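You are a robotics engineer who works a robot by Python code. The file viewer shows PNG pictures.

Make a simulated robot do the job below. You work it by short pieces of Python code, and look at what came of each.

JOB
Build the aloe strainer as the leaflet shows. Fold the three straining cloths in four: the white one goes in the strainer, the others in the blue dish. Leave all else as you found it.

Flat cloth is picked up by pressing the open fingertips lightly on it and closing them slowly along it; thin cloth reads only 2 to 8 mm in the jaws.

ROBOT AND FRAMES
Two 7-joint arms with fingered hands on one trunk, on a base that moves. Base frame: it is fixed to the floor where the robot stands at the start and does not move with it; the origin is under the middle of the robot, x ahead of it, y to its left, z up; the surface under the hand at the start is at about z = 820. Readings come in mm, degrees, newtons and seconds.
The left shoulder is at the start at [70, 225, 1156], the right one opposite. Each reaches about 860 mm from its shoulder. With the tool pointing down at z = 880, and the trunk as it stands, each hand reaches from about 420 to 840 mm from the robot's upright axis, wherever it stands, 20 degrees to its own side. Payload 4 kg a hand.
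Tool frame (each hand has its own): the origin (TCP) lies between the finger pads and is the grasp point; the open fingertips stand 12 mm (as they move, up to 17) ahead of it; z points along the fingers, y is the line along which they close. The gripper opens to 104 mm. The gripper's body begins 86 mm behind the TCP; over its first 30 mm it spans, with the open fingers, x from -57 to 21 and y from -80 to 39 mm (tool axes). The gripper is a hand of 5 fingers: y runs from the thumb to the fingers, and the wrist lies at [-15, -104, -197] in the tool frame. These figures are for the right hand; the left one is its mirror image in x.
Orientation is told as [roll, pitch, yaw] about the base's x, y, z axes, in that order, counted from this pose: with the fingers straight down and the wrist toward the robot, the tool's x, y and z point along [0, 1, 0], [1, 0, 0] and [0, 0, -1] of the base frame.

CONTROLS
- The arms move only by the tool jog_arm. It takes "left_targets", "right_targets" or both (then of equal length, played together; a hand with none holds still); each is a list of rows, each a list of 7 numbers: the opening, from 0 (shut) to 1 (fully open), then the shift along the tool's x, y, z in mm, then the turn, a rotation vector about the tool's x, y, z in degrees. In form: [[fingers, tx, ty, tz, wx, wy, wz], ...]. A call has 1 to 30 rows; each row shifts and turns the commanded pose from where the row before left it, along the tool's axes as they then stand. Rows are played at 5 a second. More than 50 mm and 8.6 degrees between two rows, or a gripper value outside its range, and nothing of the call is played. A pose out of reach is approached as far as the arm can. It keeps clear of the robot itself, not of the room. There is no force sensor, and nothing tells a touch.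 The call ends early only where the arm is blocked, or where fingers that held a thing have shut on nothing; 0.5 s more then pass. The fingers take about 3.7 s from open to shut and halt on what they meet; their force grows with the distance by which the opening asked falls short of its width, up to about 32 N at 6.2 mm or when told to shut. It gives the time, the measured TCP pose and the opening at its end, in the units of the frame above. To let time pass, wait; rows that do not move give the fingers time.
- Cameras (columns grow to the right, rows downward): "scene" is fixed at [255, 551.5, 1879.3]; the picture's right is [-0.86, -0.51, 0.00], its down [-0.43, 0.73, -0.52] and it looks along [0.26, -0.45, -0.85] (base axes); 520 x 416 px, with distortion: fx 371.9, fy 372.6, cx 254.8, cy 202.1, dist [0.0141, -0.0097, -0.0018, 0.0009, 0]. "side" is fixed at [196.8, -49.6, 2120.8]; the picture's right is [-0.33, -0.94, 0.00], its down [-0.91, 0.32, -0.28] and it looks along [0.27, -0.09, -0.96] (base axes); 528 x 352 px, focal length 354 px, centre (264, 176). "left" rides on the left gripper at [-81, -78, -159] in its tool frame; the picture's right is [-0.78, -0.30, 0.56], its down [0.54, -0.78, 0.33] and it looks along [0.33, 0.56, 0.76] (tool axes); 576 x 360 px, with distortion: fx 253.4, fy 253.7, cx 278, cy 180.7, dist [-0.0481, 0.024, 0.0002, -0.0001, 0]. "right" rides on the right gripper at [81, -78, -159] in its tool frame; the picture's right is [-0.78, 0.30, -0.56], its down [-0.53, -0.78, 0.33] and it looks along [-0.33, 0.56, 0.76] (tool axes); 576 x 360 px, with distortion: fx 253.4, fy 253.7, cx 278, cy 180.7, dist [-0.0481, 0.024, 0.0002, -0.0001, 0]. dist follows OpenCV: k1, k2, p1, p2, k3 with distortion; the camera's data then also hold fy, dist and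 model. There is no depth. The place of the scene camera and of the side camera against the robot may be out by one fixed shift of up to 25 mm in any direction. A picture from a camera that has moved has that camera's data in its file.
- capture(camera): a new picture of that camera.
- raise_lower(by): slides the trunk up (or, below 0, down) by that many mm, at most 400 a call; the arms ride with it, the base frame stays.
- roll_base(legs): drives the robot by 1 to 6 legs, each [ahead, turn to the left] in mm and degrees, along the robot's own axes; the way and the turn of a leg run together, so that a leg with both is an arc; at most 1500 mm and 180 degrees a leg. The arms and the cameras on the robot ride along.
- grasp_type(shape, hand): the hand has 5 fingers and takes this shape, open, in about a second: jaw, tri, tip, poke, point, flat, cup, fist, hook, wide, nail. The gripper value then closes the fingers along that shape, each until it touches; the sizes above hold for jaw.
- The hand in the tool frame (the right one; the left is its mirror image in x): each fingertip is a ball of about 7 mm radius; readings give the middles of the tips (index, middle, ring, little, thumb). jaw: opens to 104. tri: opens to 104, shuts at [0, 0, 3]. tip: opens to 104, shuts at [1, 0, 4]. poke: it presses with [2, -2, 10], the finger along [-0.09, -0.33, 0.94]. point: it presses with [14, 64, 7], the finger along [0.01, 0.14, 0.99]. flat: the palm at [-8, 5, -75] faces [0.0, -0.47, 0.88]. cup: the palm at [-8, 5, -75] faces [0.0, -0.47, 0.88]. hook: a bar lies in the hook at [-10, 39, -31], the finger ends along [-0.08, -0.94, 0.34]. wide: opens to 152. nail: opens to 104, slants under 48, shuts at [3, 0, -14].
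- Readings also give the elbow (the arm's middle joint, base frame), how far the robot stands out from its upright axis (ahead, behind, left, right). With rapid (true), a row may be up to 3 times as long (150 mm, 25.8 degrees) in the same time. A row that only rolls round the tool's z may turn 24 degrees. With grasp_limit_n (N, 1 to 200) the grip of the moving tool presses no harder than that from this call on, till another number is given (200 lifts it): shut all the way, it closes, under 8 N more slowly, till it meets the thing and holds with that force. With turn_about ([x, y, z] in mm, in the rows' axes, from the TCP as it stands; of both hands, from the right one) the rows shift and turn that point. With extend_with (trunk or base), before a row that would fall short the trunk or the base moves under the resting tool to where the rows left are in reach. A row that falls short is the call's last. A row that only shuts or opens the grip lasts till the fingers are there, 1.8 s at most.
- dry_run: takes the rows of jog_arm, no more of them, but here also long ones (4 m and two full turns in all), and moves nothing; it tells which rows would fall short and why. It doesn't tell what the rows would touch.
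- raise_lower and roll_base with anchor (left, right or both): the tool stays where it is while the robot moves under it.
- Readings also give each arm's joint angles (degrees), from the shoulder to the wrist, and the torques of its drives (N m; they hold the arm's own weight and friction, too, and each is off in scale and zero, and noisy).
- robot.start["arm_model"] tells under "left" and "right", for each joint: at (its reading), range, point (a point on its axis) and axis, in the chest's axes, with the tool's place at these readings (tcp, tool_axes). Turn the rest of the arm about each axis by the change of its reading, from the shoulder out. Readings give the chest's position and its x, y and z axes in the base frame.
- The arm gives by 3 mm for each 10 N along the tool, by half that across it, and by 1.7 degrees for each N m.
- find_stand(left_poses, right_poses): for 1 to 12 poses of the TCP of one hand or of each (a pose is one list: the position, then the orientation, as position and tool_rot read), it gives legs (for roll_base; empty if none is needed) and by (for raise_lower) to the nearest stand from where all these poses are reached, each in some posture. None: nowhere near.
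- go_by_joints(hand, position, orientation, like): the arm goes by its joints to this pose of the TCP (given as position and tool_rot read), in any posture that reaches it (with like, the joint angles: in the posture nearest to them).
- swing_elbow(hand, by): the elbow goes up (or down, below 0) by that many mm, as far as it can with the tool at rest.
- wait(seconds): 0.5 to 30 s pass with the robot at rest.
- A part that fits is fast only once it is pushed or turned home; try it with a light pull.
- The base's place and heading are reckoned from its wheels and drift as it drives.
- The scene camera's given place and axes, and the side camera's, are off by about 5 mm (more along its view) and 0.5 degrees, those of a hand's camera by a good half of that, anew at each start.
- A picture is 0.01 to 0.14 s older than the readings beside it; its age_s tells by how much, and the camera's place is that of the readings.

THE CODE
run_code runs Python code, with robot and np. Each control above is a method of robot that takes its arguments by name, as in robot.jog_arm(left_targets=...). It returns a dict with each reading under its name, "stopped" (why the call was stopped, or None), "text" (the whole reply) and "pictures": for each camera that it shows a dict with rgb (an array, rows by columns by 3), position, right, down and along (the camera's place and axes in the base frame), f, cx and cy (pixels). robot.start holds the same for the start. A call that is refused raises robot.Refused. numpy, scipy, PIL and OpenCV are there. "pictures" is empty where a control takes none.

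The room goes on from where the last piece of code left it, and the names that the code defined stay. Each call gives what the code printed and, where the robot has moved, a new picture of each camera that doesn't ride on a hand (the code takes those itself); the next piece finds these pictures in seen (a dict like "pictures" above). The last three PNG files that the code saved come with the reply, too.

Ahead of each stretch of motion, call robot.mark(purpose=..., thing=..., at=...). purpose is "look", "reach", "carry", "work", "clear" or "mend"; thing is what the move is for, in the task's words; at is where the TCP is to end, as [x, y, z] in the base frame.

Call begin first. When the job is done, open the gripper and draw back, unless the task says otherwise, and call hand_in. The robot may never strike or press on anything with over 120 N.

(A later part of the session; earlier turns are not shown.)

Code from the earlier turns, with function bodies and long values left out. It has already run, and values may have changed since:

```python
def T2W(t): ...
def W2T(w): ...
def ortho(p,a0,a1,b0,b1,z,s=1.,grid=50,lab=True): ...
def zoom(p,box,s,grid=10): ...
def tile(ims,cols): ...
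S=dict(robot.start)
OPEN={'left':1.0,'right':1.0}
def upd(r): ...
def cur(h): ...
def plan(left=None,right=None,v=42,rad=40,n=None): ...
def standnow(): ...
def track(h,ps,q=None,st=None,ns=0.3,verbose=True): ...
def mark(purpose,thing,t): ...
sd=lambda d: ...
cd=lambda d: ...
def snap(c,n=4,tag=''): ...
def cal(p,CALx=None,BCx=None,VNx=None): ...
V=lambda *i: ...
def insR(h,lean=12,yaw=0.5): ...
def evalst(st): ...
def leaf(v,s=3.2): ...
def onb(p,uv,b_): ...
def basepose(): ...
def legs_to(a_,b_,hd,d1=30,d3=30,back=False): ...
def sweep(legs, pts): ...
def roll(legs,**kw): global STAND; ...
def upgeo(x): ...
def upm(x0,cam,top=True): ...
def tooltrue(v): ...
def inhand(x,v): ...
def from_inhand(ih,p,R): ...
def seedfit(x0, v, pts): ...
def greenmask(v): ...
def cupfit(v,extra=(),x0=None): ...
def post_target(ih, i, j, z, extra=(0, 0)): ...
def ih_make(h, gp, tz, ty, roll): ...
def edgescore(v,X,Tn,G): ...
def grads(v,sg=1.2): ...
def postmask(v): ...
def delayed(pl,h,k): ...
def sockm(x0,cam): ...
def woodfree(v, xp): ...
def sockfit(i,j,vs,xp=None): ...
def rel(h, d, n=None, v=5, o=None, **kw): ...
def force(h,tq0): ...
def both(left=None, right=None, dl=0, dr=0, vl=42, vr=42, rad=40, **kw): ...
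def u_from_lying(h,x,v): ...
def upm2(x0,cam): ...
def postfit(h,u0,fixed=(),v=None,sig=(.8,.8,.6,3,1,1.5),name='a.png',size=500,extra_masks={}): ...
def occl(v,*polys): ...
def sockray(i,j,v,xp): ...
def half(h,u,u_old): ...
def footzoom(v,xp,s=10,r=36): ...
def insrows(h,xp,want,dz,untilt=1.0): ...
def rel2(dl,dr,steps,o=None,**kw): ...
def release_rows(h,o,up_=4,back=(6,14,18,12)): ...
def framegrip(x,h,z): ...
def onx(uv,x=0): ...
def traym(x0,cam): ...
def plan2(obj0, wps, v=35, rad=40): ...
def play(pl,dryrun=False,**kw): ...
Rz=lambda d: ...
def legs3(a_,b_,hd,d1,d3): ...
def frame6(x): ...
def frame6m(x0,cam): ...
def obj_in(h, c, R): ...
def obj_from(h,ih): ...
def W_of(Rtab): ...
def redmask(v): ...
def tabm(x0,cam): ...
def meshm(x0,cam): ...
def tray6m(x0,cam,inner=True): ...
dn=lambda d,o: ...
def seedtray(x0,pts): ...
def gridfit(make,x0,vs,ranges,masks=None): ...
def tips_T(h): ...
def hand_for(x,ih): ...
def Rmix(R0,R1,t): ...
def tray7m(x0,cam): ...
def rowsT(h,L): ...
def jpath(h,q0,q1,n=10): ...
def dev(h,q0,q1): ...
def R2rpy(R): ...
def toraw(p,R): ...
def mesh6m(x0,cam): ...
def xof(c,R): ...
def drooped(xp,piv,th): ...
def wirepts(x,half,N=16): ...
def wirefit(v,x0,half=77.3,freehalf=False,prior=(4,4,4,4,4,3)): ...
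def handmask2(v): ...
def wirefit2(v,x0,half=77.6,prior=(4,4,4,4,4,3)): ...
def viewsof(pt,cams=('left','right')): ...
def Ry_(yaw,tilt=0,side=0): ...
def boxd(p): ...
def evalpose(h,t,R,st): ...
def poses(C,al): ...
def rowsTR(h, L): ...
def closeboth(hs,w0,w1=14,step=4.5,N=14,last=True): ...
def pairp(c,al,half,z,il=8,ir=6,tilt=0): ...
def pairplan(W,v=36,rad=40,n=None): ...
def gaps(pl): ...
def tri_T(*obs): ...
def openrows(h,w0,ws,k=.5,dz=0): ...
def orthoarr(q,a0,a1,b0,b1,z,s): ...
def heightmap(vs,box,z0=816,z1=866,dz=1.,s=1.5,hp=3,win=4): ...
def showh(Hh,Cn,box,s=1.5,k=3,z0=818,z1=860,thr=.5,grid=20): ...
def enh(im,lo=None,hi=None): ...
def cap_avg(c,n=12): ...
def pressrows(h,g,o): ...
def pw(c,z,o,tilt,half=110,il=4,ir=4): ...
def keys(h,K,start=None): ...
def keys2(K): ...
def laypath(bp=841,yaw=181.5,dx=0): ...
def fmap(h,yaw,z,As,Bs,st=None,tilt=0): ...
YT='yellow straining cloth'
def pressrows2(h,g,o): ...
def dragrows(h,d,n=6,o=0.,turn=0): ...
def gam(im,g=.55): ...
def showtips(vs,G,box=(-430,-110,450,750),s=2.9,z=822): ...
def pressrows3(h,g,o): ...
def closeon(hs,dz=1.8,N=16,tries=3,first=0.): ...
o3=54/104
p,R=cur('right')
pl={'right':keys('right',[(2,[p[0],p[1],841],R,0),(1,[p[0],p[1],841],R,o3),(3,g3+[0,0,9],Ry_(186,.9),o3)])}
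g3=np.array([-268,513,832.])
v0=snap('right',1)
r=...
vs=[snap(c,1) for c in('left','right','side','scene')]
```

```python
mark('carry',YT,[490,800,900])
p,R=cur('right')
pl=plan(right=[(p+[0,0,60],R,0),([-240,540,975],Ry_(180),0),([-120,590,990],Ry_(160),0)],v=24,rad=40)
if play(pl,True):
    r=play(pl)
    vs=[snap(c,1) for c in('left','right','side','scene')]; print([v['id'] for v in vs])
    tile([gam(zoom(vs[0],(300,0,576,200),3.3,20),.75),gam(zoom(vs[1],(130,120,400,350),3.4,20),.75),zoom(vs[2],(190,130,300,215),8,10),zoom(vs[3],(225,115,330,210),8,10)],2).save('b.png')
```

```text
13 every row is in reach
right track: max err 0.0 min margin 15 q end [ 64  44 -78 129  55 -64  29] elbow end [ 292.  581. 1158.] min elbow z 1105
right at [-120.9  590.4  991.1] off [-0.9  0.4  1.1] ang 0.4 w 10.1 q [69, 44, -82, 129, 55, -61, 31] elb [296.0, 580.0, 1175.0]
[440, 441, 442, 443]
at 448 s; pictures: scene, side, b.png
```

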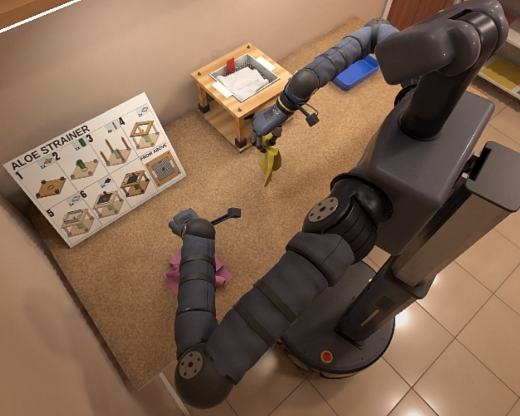

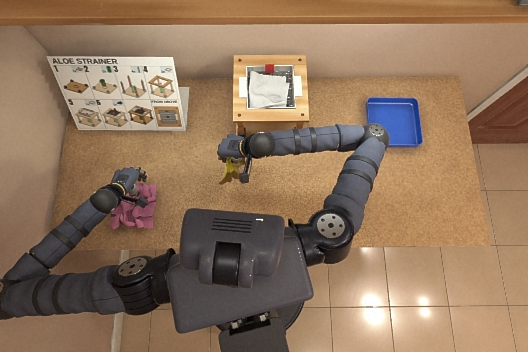

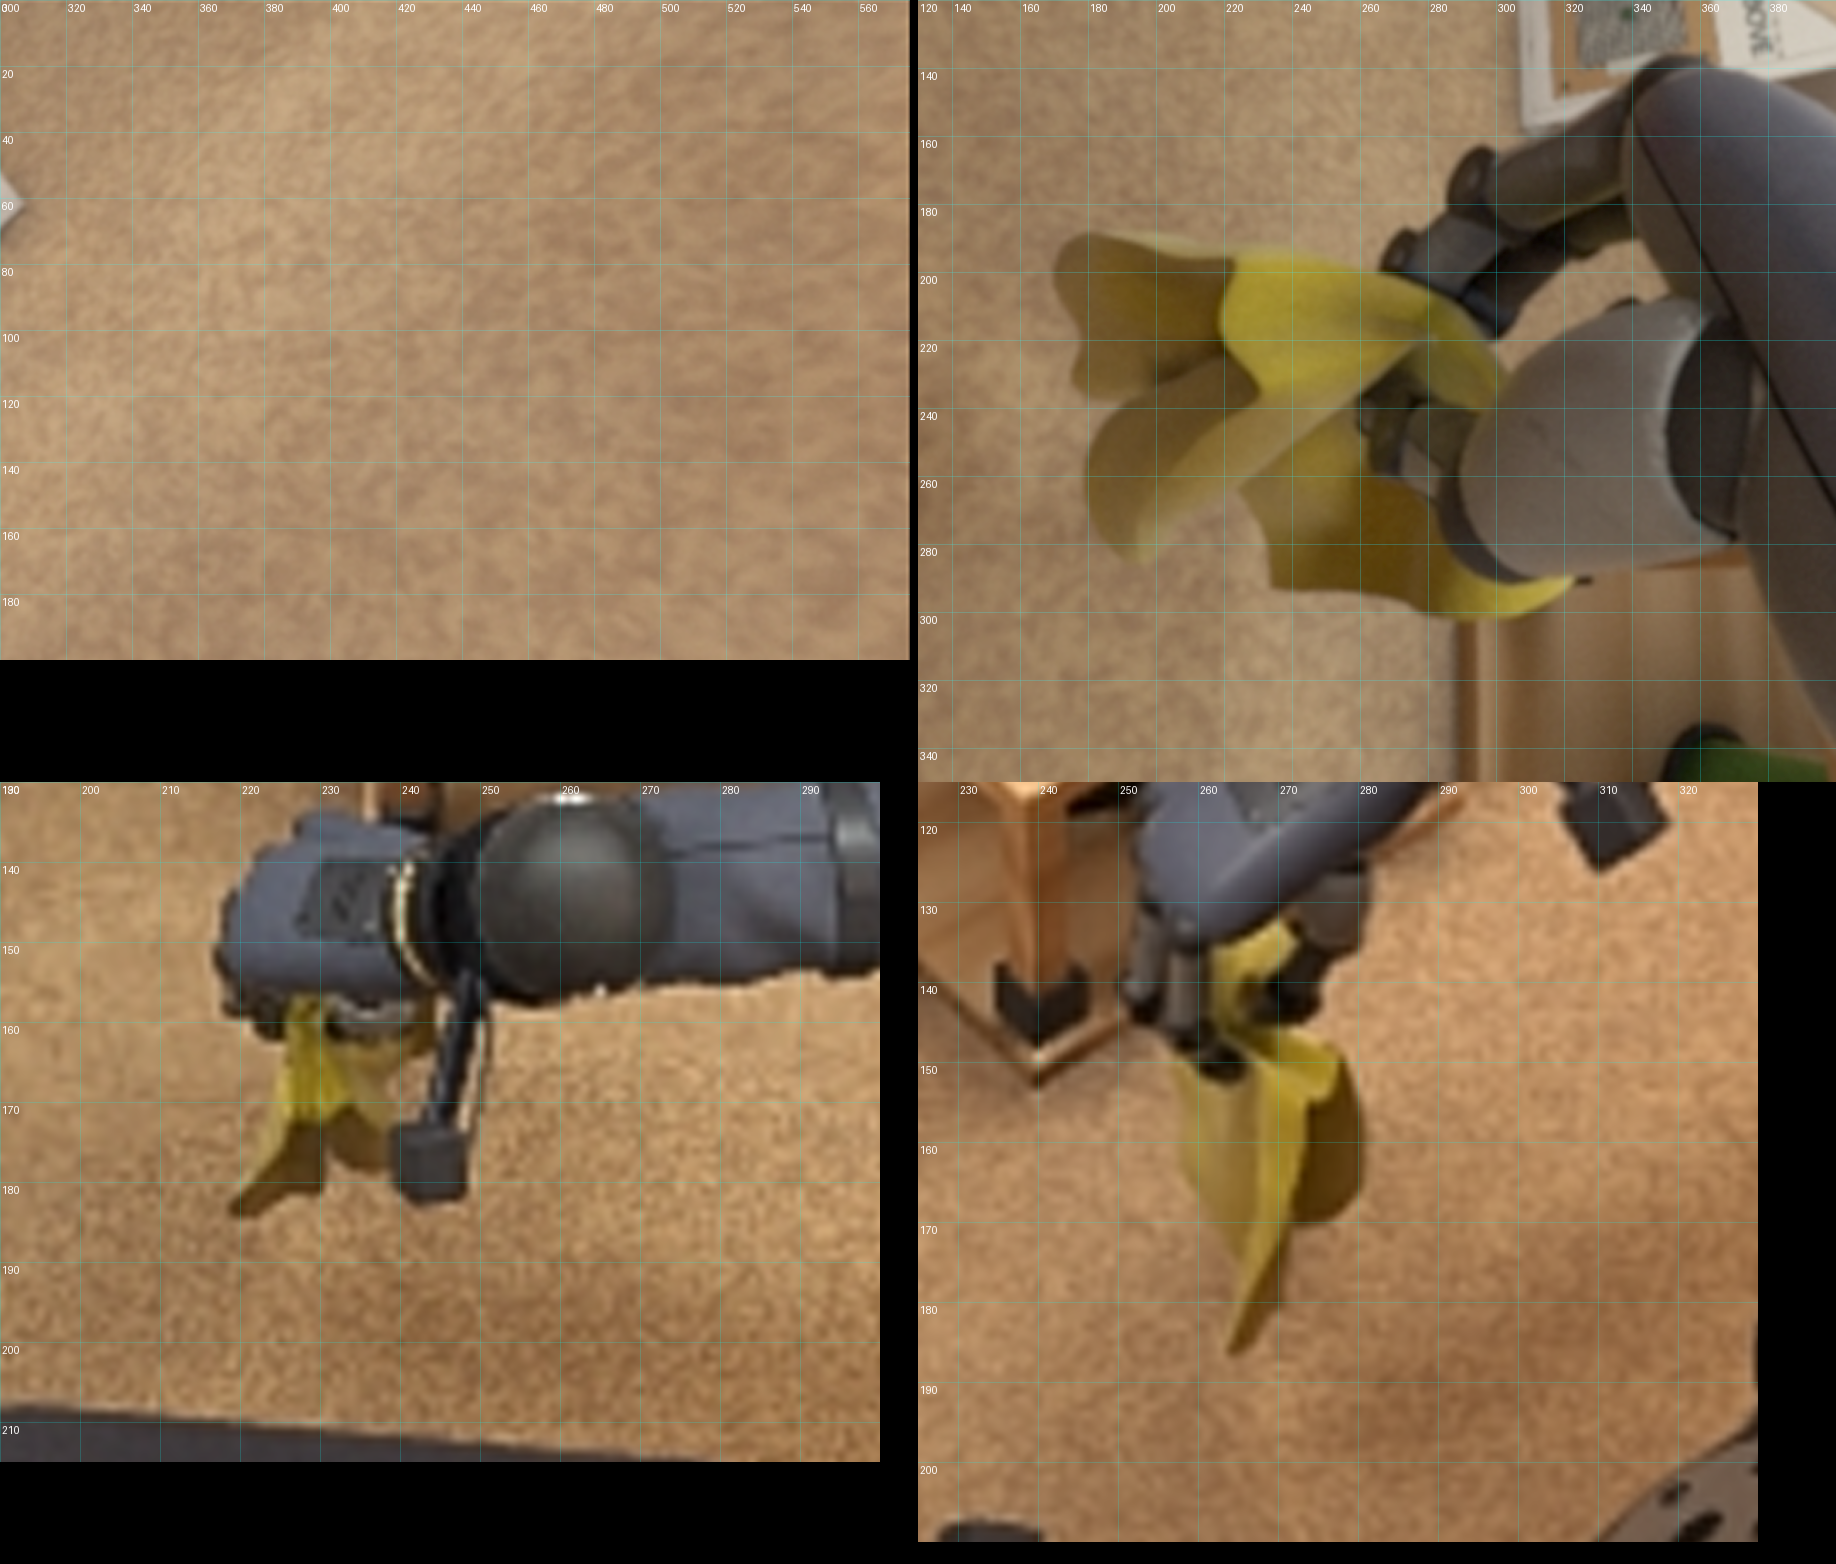

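```python
pt_,Rt_=cur('right')
obs={'Fbulge':[(441,(170,198)),(442,(219,183.5)),(443,(264,186))],'Fcorner':[(441,(177,236)),(442,(230,180.5))],'T1':[(441,(180,255)),(443,(280,163))],'T2':[(441,(197,285)),(443,(274,170))],'C':[(441,(220,215)),(442,(229,172)),(443,(274,154.5))]}
for k,o in obs.items():
    X,e=tri_T(*o); print(k,np.round(X),'tool',np.round(Rt_.T@T2W(X-pt_)),e)
tile([ortho(cal(v),350,630,660,940,860,3.2,20) for v in V(330,331)],2).save('a.png')
def pathcheck(W,st=None,q=None):
    start=(np.array(W[0][0],float),W[0][1])
    q=np.array(S['right_joint angles'],float) if q is None else q
    pl=plan(right=W,v=30,rad=40); out=track('right',pl['right'][1],st=st,verbose=False)
    print('  err %.1f margin %.0f'%(max(o[1] for o in out),min(o[2] for o in out)),'q end',np.round(out[-1][0]).astype(int),'elb end',np.round(out[-1][3]),'min elb z %.0f'%min(o[3][2] for o in out),'max d %.0f'%max(np.linalg.norm(o[4]-W2T(standnow()[0]+standnow()[1]@[70,-225,0])) for o in out))
DC=np.array([492,800,0.])
for yaw in(90,75,105):
    u=np.array([cd(yaw),sd(yaw),0])
    for pit in(10,20,30):
        print('finger-leading yaw',yaw,'pitch',-pit)
        pathcheck([([150,600,990],Ry_(125),0),(DC-u*150+[0,0,960],Ry_(yaw),0),(DC-u*60+[0,0,925],Ry_(yaw,-pit*.5),0),(DC+u*40+[0,0,866],Ry_(yaw,-pit),0)])
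    for pit in(20,33):
        print('thumb-leading yaw',yaw,'pitch',pit)
        pathcheck([([150,600,990],Ry_(125),0),(DC+[-20,-40,1010],Ry_(yaw,5),0),(DC+u*125+[0,0,990],Ry_(yaw,10),0),(DC+u*60+[0,0,925],Ry_(yaw,pit*.7),0),(DC-u*40+[0,0,875],Ry_(yaw,pit),0)])
```

```text
Fbulge [-169.  537.  885.] tool [ 67.  28. 106.] [5.6 2.7 3.2]
Fcorner [-131.  548.  882.] tool [ 44.  -4. 109.] [2.5 2.5]
T1 [-105.  539.  948.] tool [ 43. -32.  43.] [2.8 2.8]
T2 [-86. 584. 849.] tool [ -5. -34. 142.] [0.8 0.8]
C [-126.  548.  997.] tool [ 42. -10.  -6.] [2.3 0.7 2.9]
finger-leading yaw 90 pitch -10
  err 0.0 margin 0 q end [ 49  66 -61  37  98 -47 -24] elb end [ 395.  497. 1172.] min elb z 1172 max d 619
finger-leading yaw 90 pitch -20
  err 6.3 margin 0 q end [ 65  49 -55   3  84 -61 -39] elb end [ 318.  572. 1176.] min elb z 1170 max d 641
finger-leading yaw 90 pitch -30
  err 328.5 margin 0 q end [ 84  45 147   9 164 -77 -32] elb end [ 317.  584. 1223.] min elb z 1174 max d 641
thumb-leading yaw 90 pitch 20
  err 0.0 margin 0 q end [-40  66  21  78 108 -12 -36] elb end [ 451.  317. 1153.] min elb z 1153 max d 599
thumb-leading yaw 90 pitch 33
  err 0.0 margin 0 q end [-24  42  35  76 106 -24 -63] elb end [ 383.  286. 1040.] min elb z 1040 max d 597
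finger-leading yaw 75 pitch -10
  err 0.0 margin 0 q end [ 43  66 -50  42  82 -47  -1] elb end [ 400.  487. 1164.] min elb z 1164 max d 612
finger-leading yaw 75 pitch -20
  err 3.0 margin 0 q end [ 64  49 -46   3  72 -59 -23] elb end [ 321.  571. 1177.] min elb z 1163 max d 641
finger-leading yaw 75 pitch -30
  err 318.9 margin 0 q end [ 90  43 147  22 164 -71 -17] elb end [ 307.  593. 1247.] min elb z 1174 max d 641
thumb-leading yaw 75 pitch 20
  err 0.0 margin 0 q end [  4  93 -55  88 -32 -24 145] elb end [ 458.  399. 1264.] min elb z 1174 max d 592
thumb-leading yaw 75 pitch 33
  err 0.0 margin 0 q end [-38  57  18  88 -35 -15 104] elb end [ 433.  287. 1113.] min elb z 1113 max d 590
finger-leading yaw 105 pitch -10
  err 0.0 margin 0 q end [ 55  64 -71  31 114 -51 -47] elb end [ 386.  511. 1177.] min elb z 1174 max d 627
finger-leading yaw 105 pitch -20
  err 4.3 margin 0 q end [ 63  52 -68  11 100 -62 -50] elb end [ 335.  559. 1172.] min elb z 1172 max d 641
finger-leading yaw 105 pitch -30
  err 1382.5 margin 0 q end [ -66  -23 -147    2 -164 -115  172] elb end [  73.    2. 1156.] min elb z 1156 max d 641
thumb-leading yaw 105 pitch 20
  err 0.0 margin 0 q end [-21  58  26  63 115 -41 -68] elb end [ 425.  335. 1098.] min elb z 1098 max d 607
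thumb-leading yaw 105 pitch 33
  err 0.0 margin 0 q end [-13  45  38  59 114 -49 -83] elb end [ 383.  333. 1041.] min elb z 1041 max d 605
at 448 s; pictures: a.png
```

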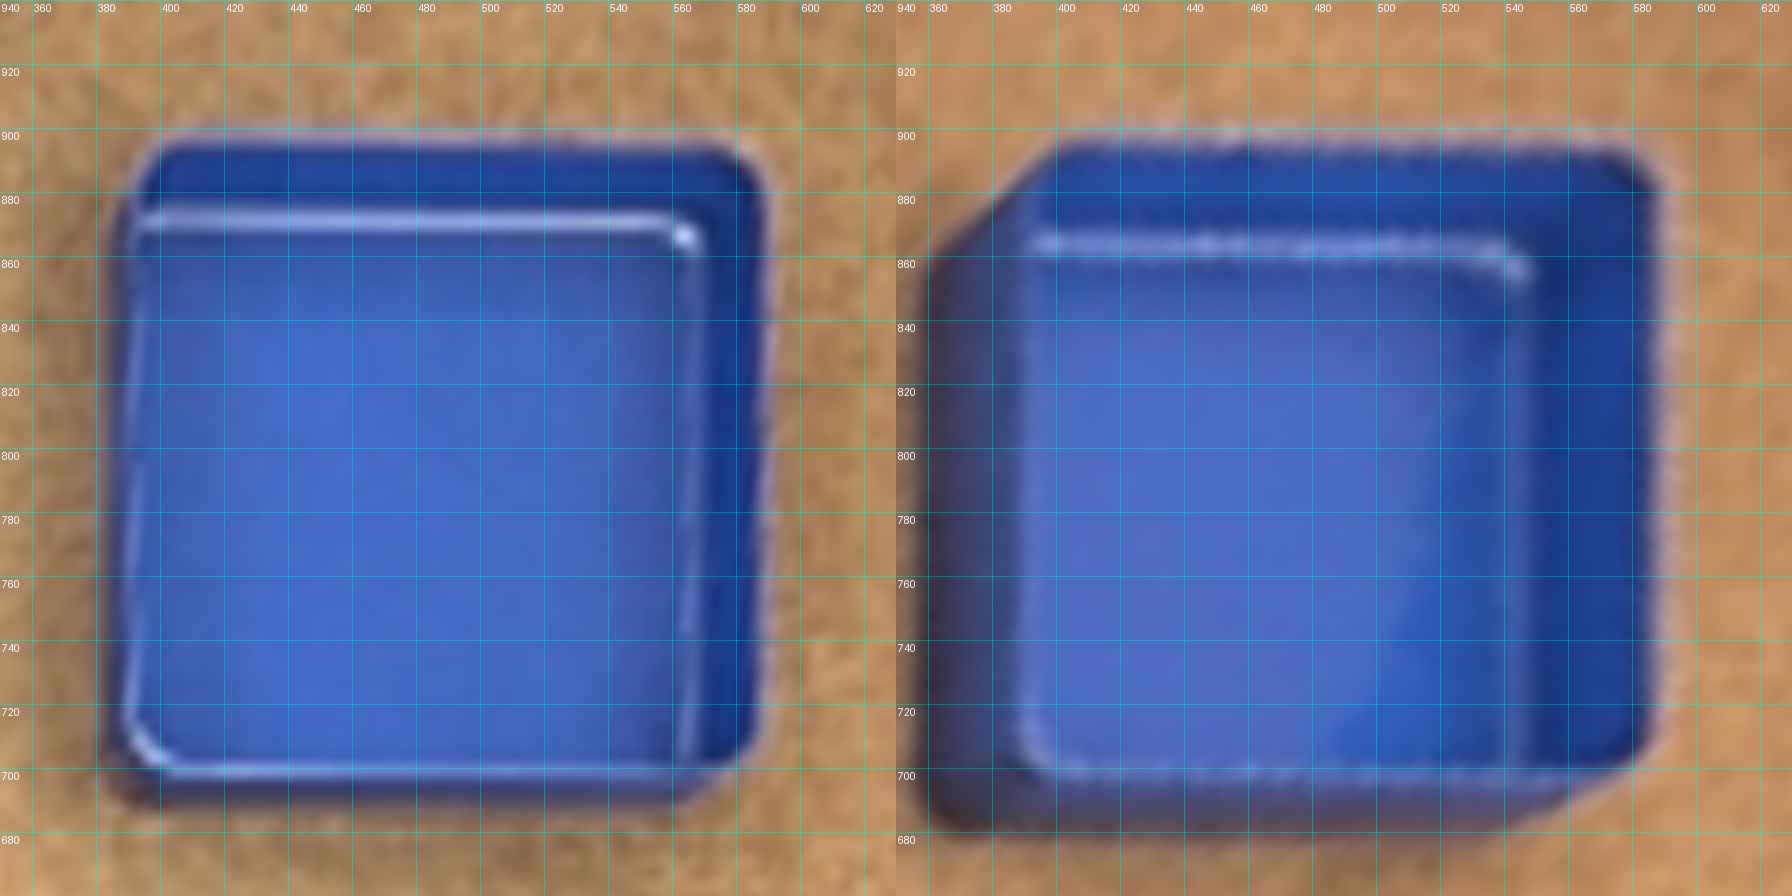

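```python
W=[([120,640,990],Ry_(135),0),([380,610,975],Ry_(98),0),([472,630,966],Ry_(89),0),([473,700,955],Ry_(89,-2),0),([473,748,925],Ry_(89,-8),0),([473,785,893],Ry_(89,-14),0)]
pl=plan(right=W,v=32,rad=45)
if play(pl,True):
    mark('carry',YT,[473,826,862])
    r=play(pl)
    vs=[snap(c,1) for c in('right','side','scene')]; print([v['id'] for v in vs])
    tile([gam(zoom(vs[0],(100,60,420,360),3,0),.8),zoom(vs[1],(345,75,445,175),8.5,0),zoom(vs[2],(300,20,400,115),8.5,0),ortho(cal(vs[0]),360,620,660,920,862,3.4,20)],2).save('b.png')
```

```text
27 every row is in reach
right track: max err 0.0 min margin 8 q end [ 43  80 -62  62  95 -47  -6] elbow end [ 438.  443. 1214.] min elbow z 1175
right at [473.6 784.5 891.1] off [ 0.6 -0.5 -1.9] ang 0.1 w 8.6 q [60, 81, -84, 62, 100, -44, -7] elb [440.0, 439.0, 1228.0]
[444, 445, 446]
at 454 s; pictures: scene, side, b.png
```

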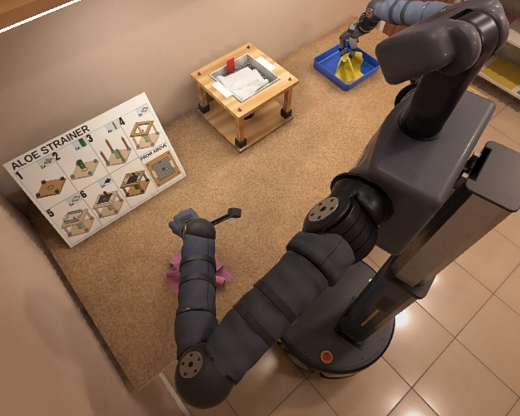

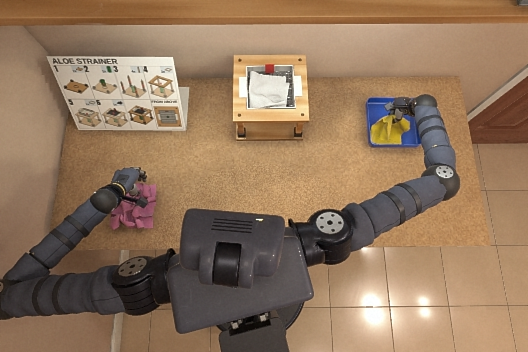

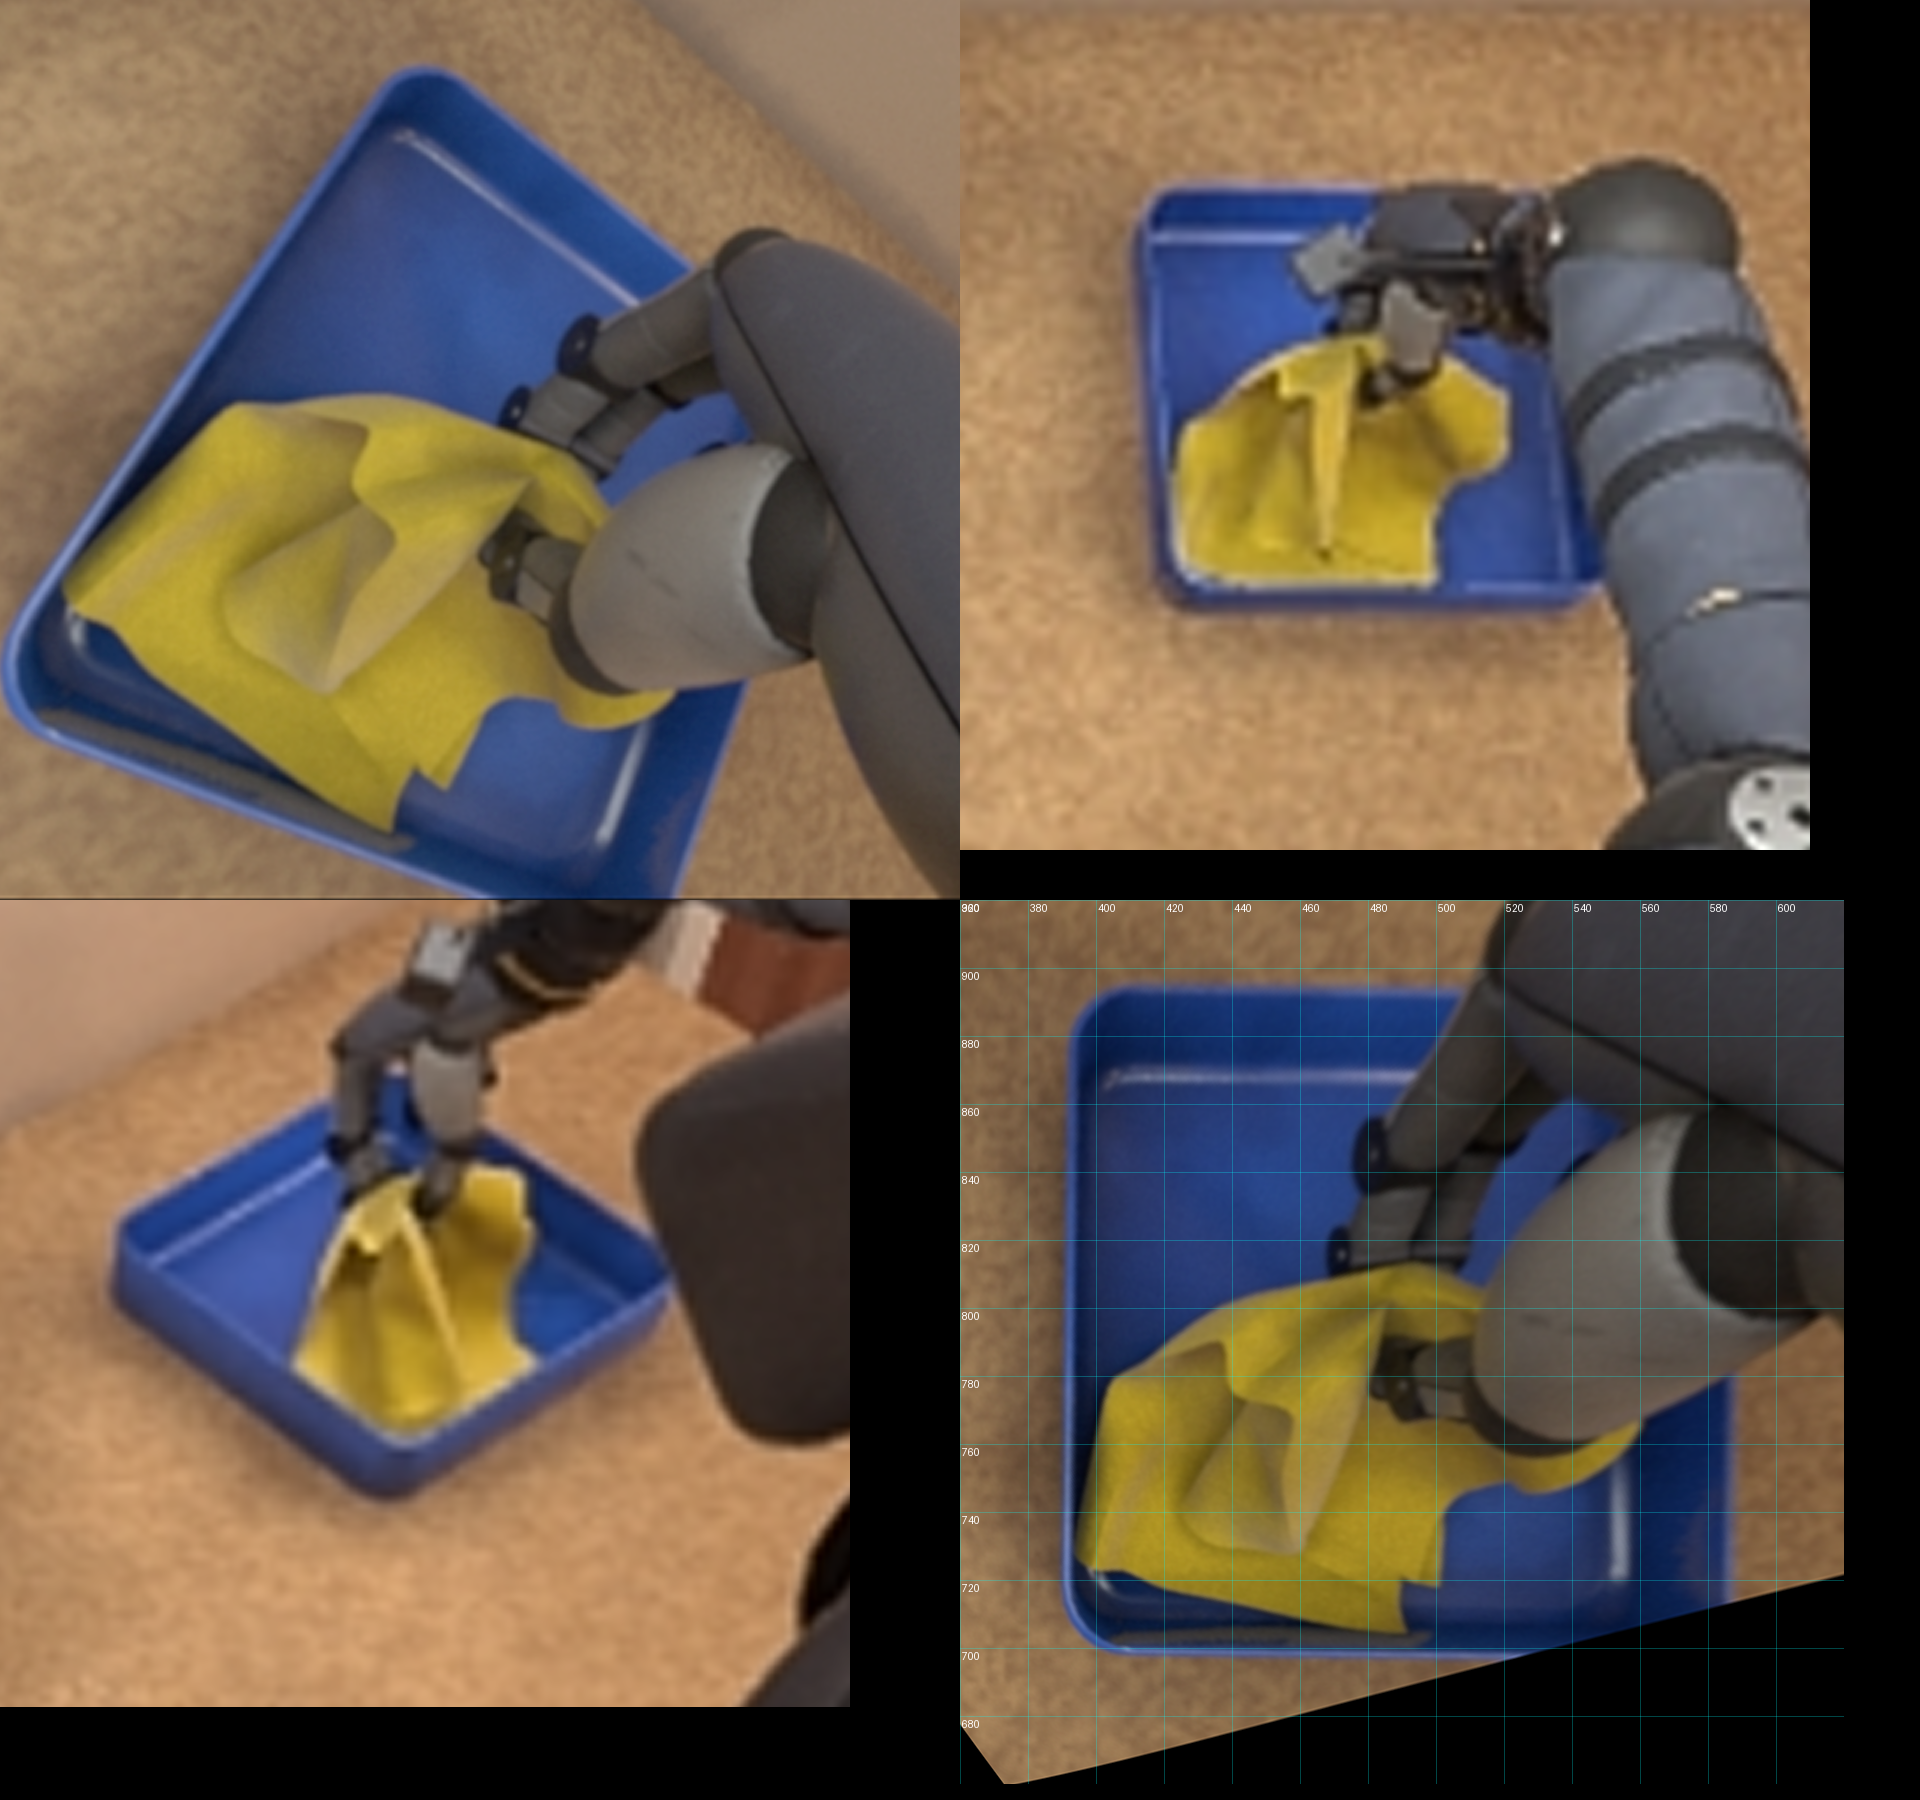

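```python
W=[([482,810,874],Ry_(89,-16),0),([488,832,860],Ry_(89,-17),0)]
pl=plan(right=W,v=12,rad=30)
if play(pl,True):
    r=play(pl)
    vs=[snap(c,1) for c in('right','side','scene')]; print([v['id'] for v in vs])
    tile([gam(zoom(vs[0],(100,60,420,360),3,0),.8),zoom(vs[1],(345,75,445,175),8.5,0),zoom(vs[2],(300,20,400,115),8.5,0),ortho(cal(vs[0]),360,620,660,920,830,3.4,20)],2).save('b.png')
```

```text
7 every row is in reach
right track: max err 0.0 min margin 27 q end [ 55  61 -63  29  94 -55 -24] elbow end [ 375.  521. 1169.] min elbow z 1169
right at [487.2 832.  859.5] off [-0.8  0.  -0.5] ang 0.4 w 5.0 q [60, 62, -80, 28, 107, -52, -26] elb [379.0, 516.0, 1180.0]
[447, 448, 449]
at 456 s; pictures: scene, side, b.png
```

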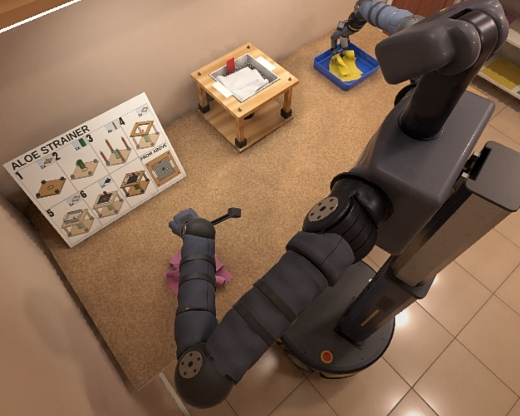

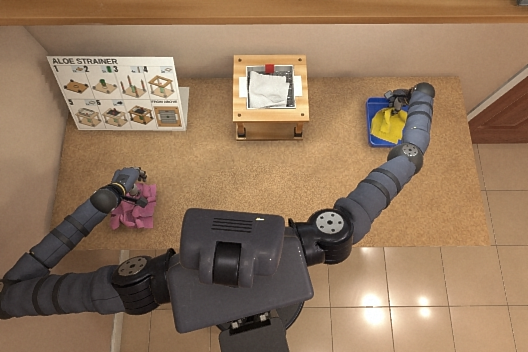

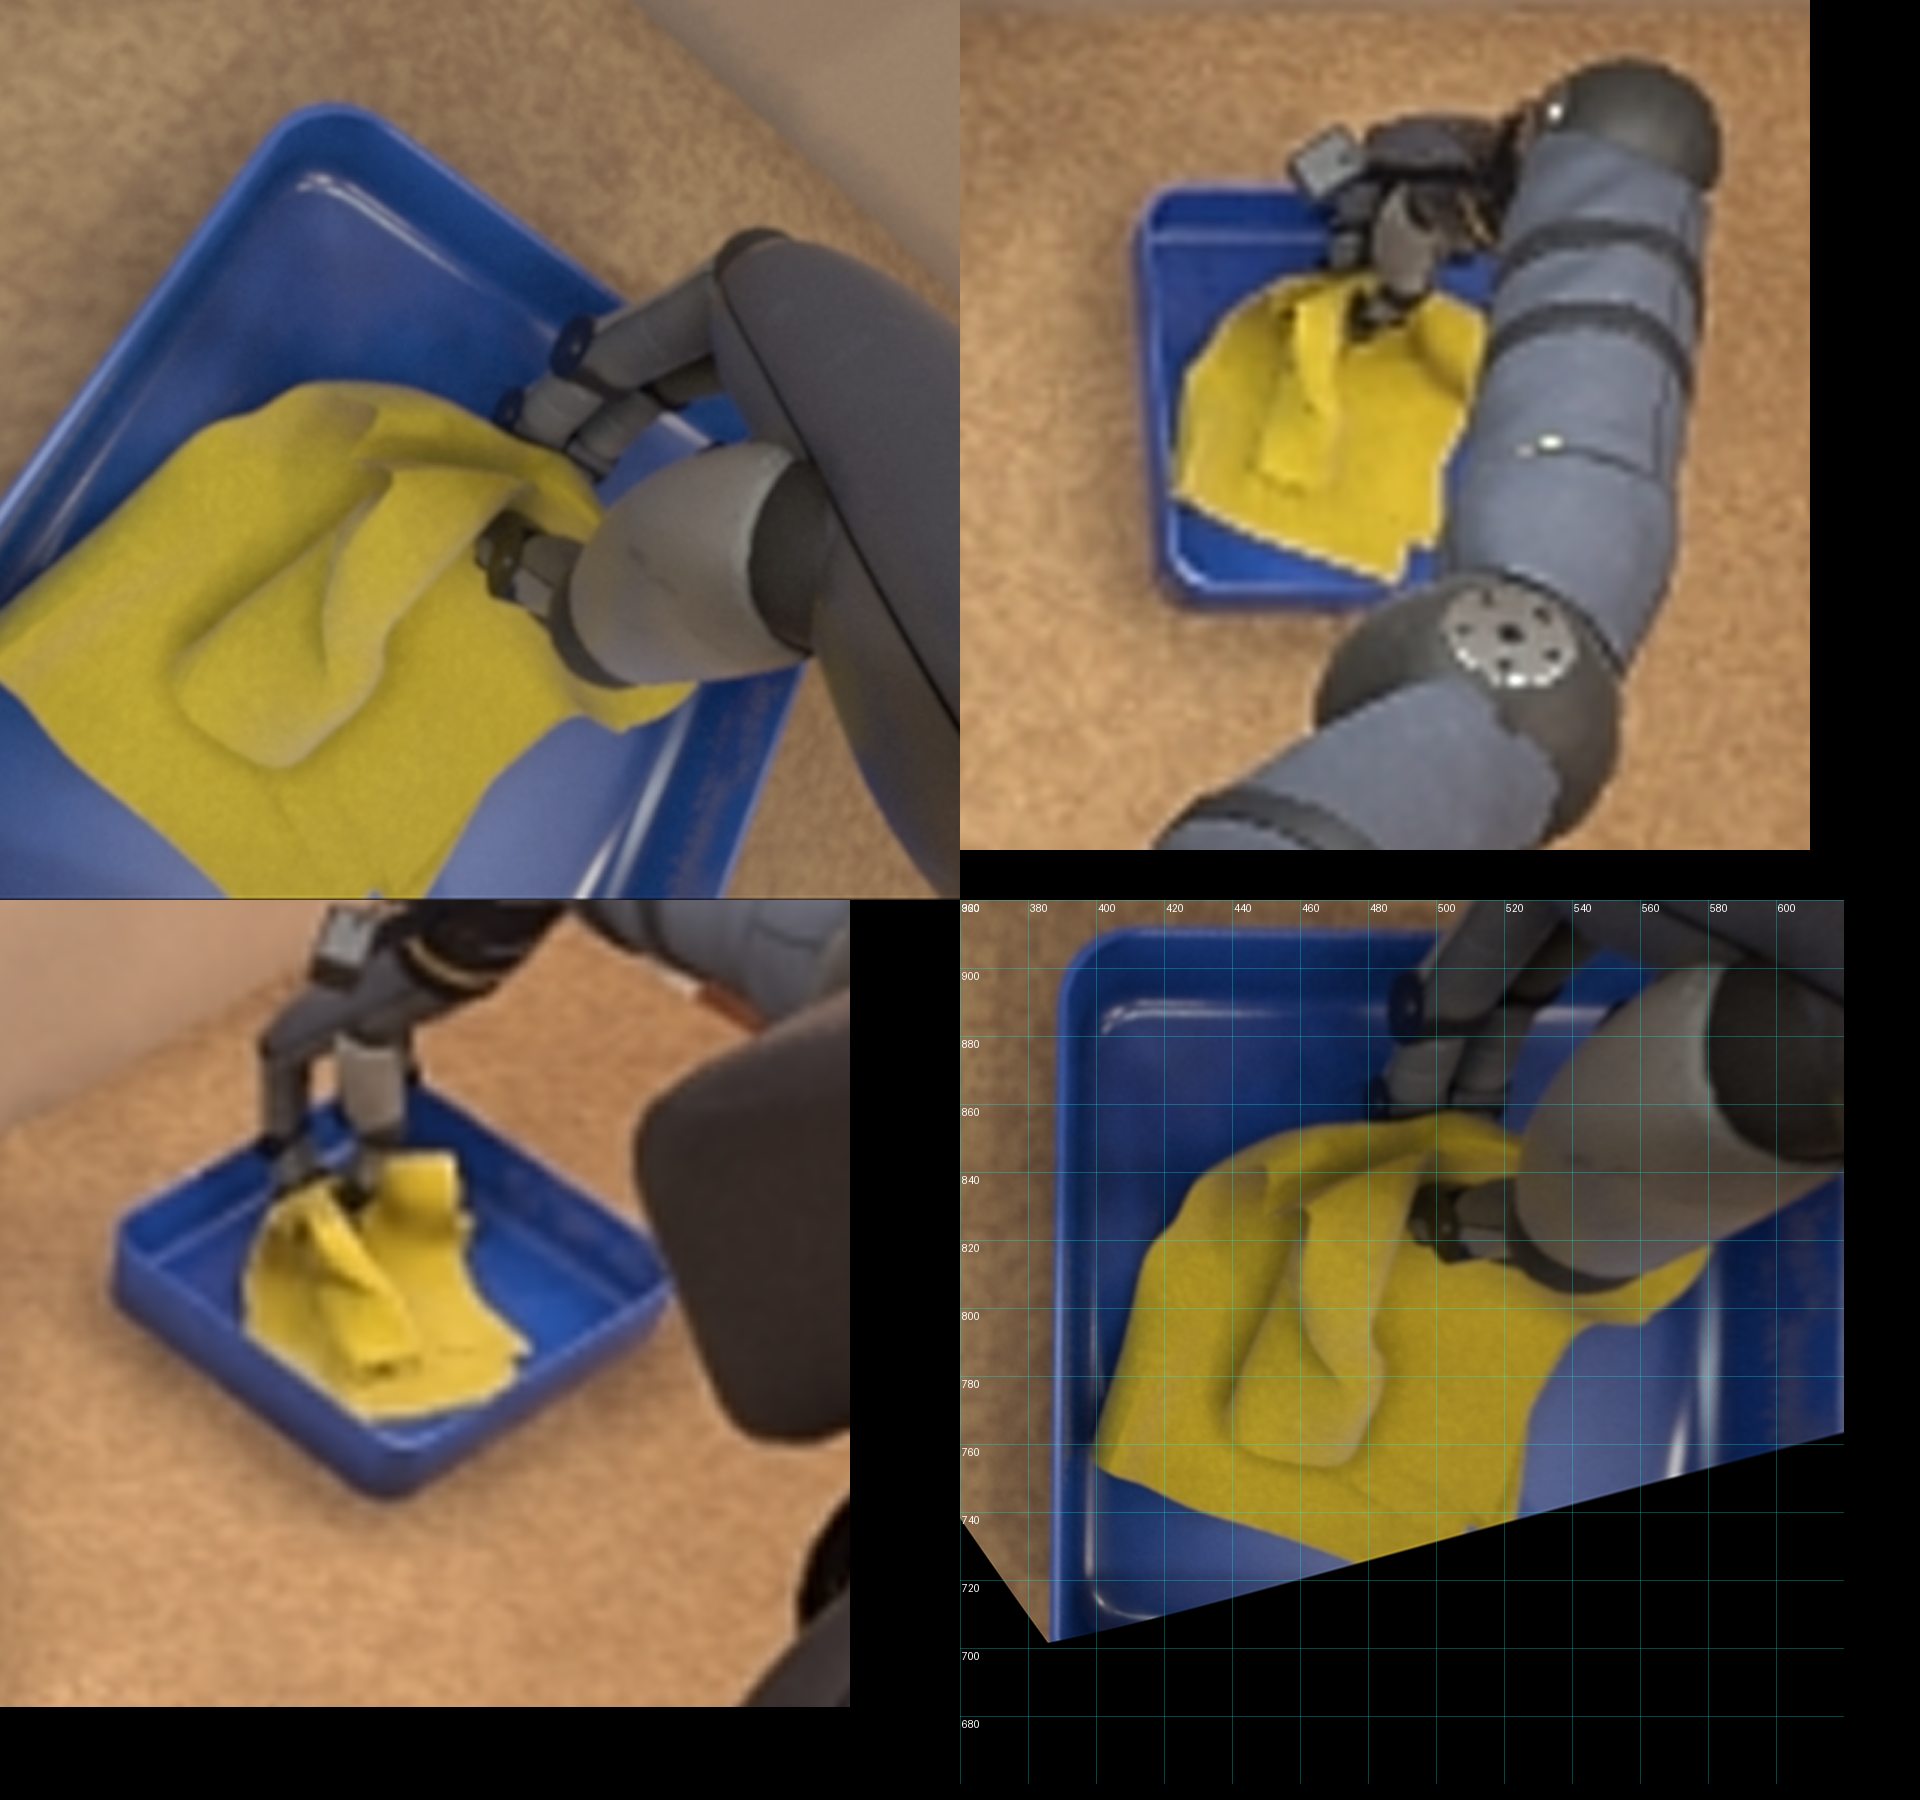

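```python
mark('clear',YT,[488,835,880])
R=cur('right')[1]; yT=W2T(R[:,1])
rows=rowsT('right',[(16/104,-yT*5),(22/104,-yT*3+[0,2,1]),(28/104,-yT*3+[0,5,3]),(30/104,-yT*1+[0,6,5]),(30/104,[0,4,8])])
upd(robot.jog_arm(right_targets=rows)); OPEN['right']=30/104
print(cur('right')[0],S['right_width'])
vs=[snap(c,1) for c in('right','side','scene')]; print([v['id'] for v in vs])
def dishview(vs,z=830): tile([gam(zoom(vs[0],(80,60,400,360),3,0),.8),zoom(vs[1],(345,75,445,175),8.5,0),zoom(vs[2],(300,20,400,115),8.5,0),ortho(cal(vs[0]),360,620,660,920,z,3.4,20)],2).save('b.png')
dishview(vs)
```

```text
[487.2 837.8 880.6] 29.2
[450, 451, 452]
at 458 s; pictures: scene, side, b.png
```

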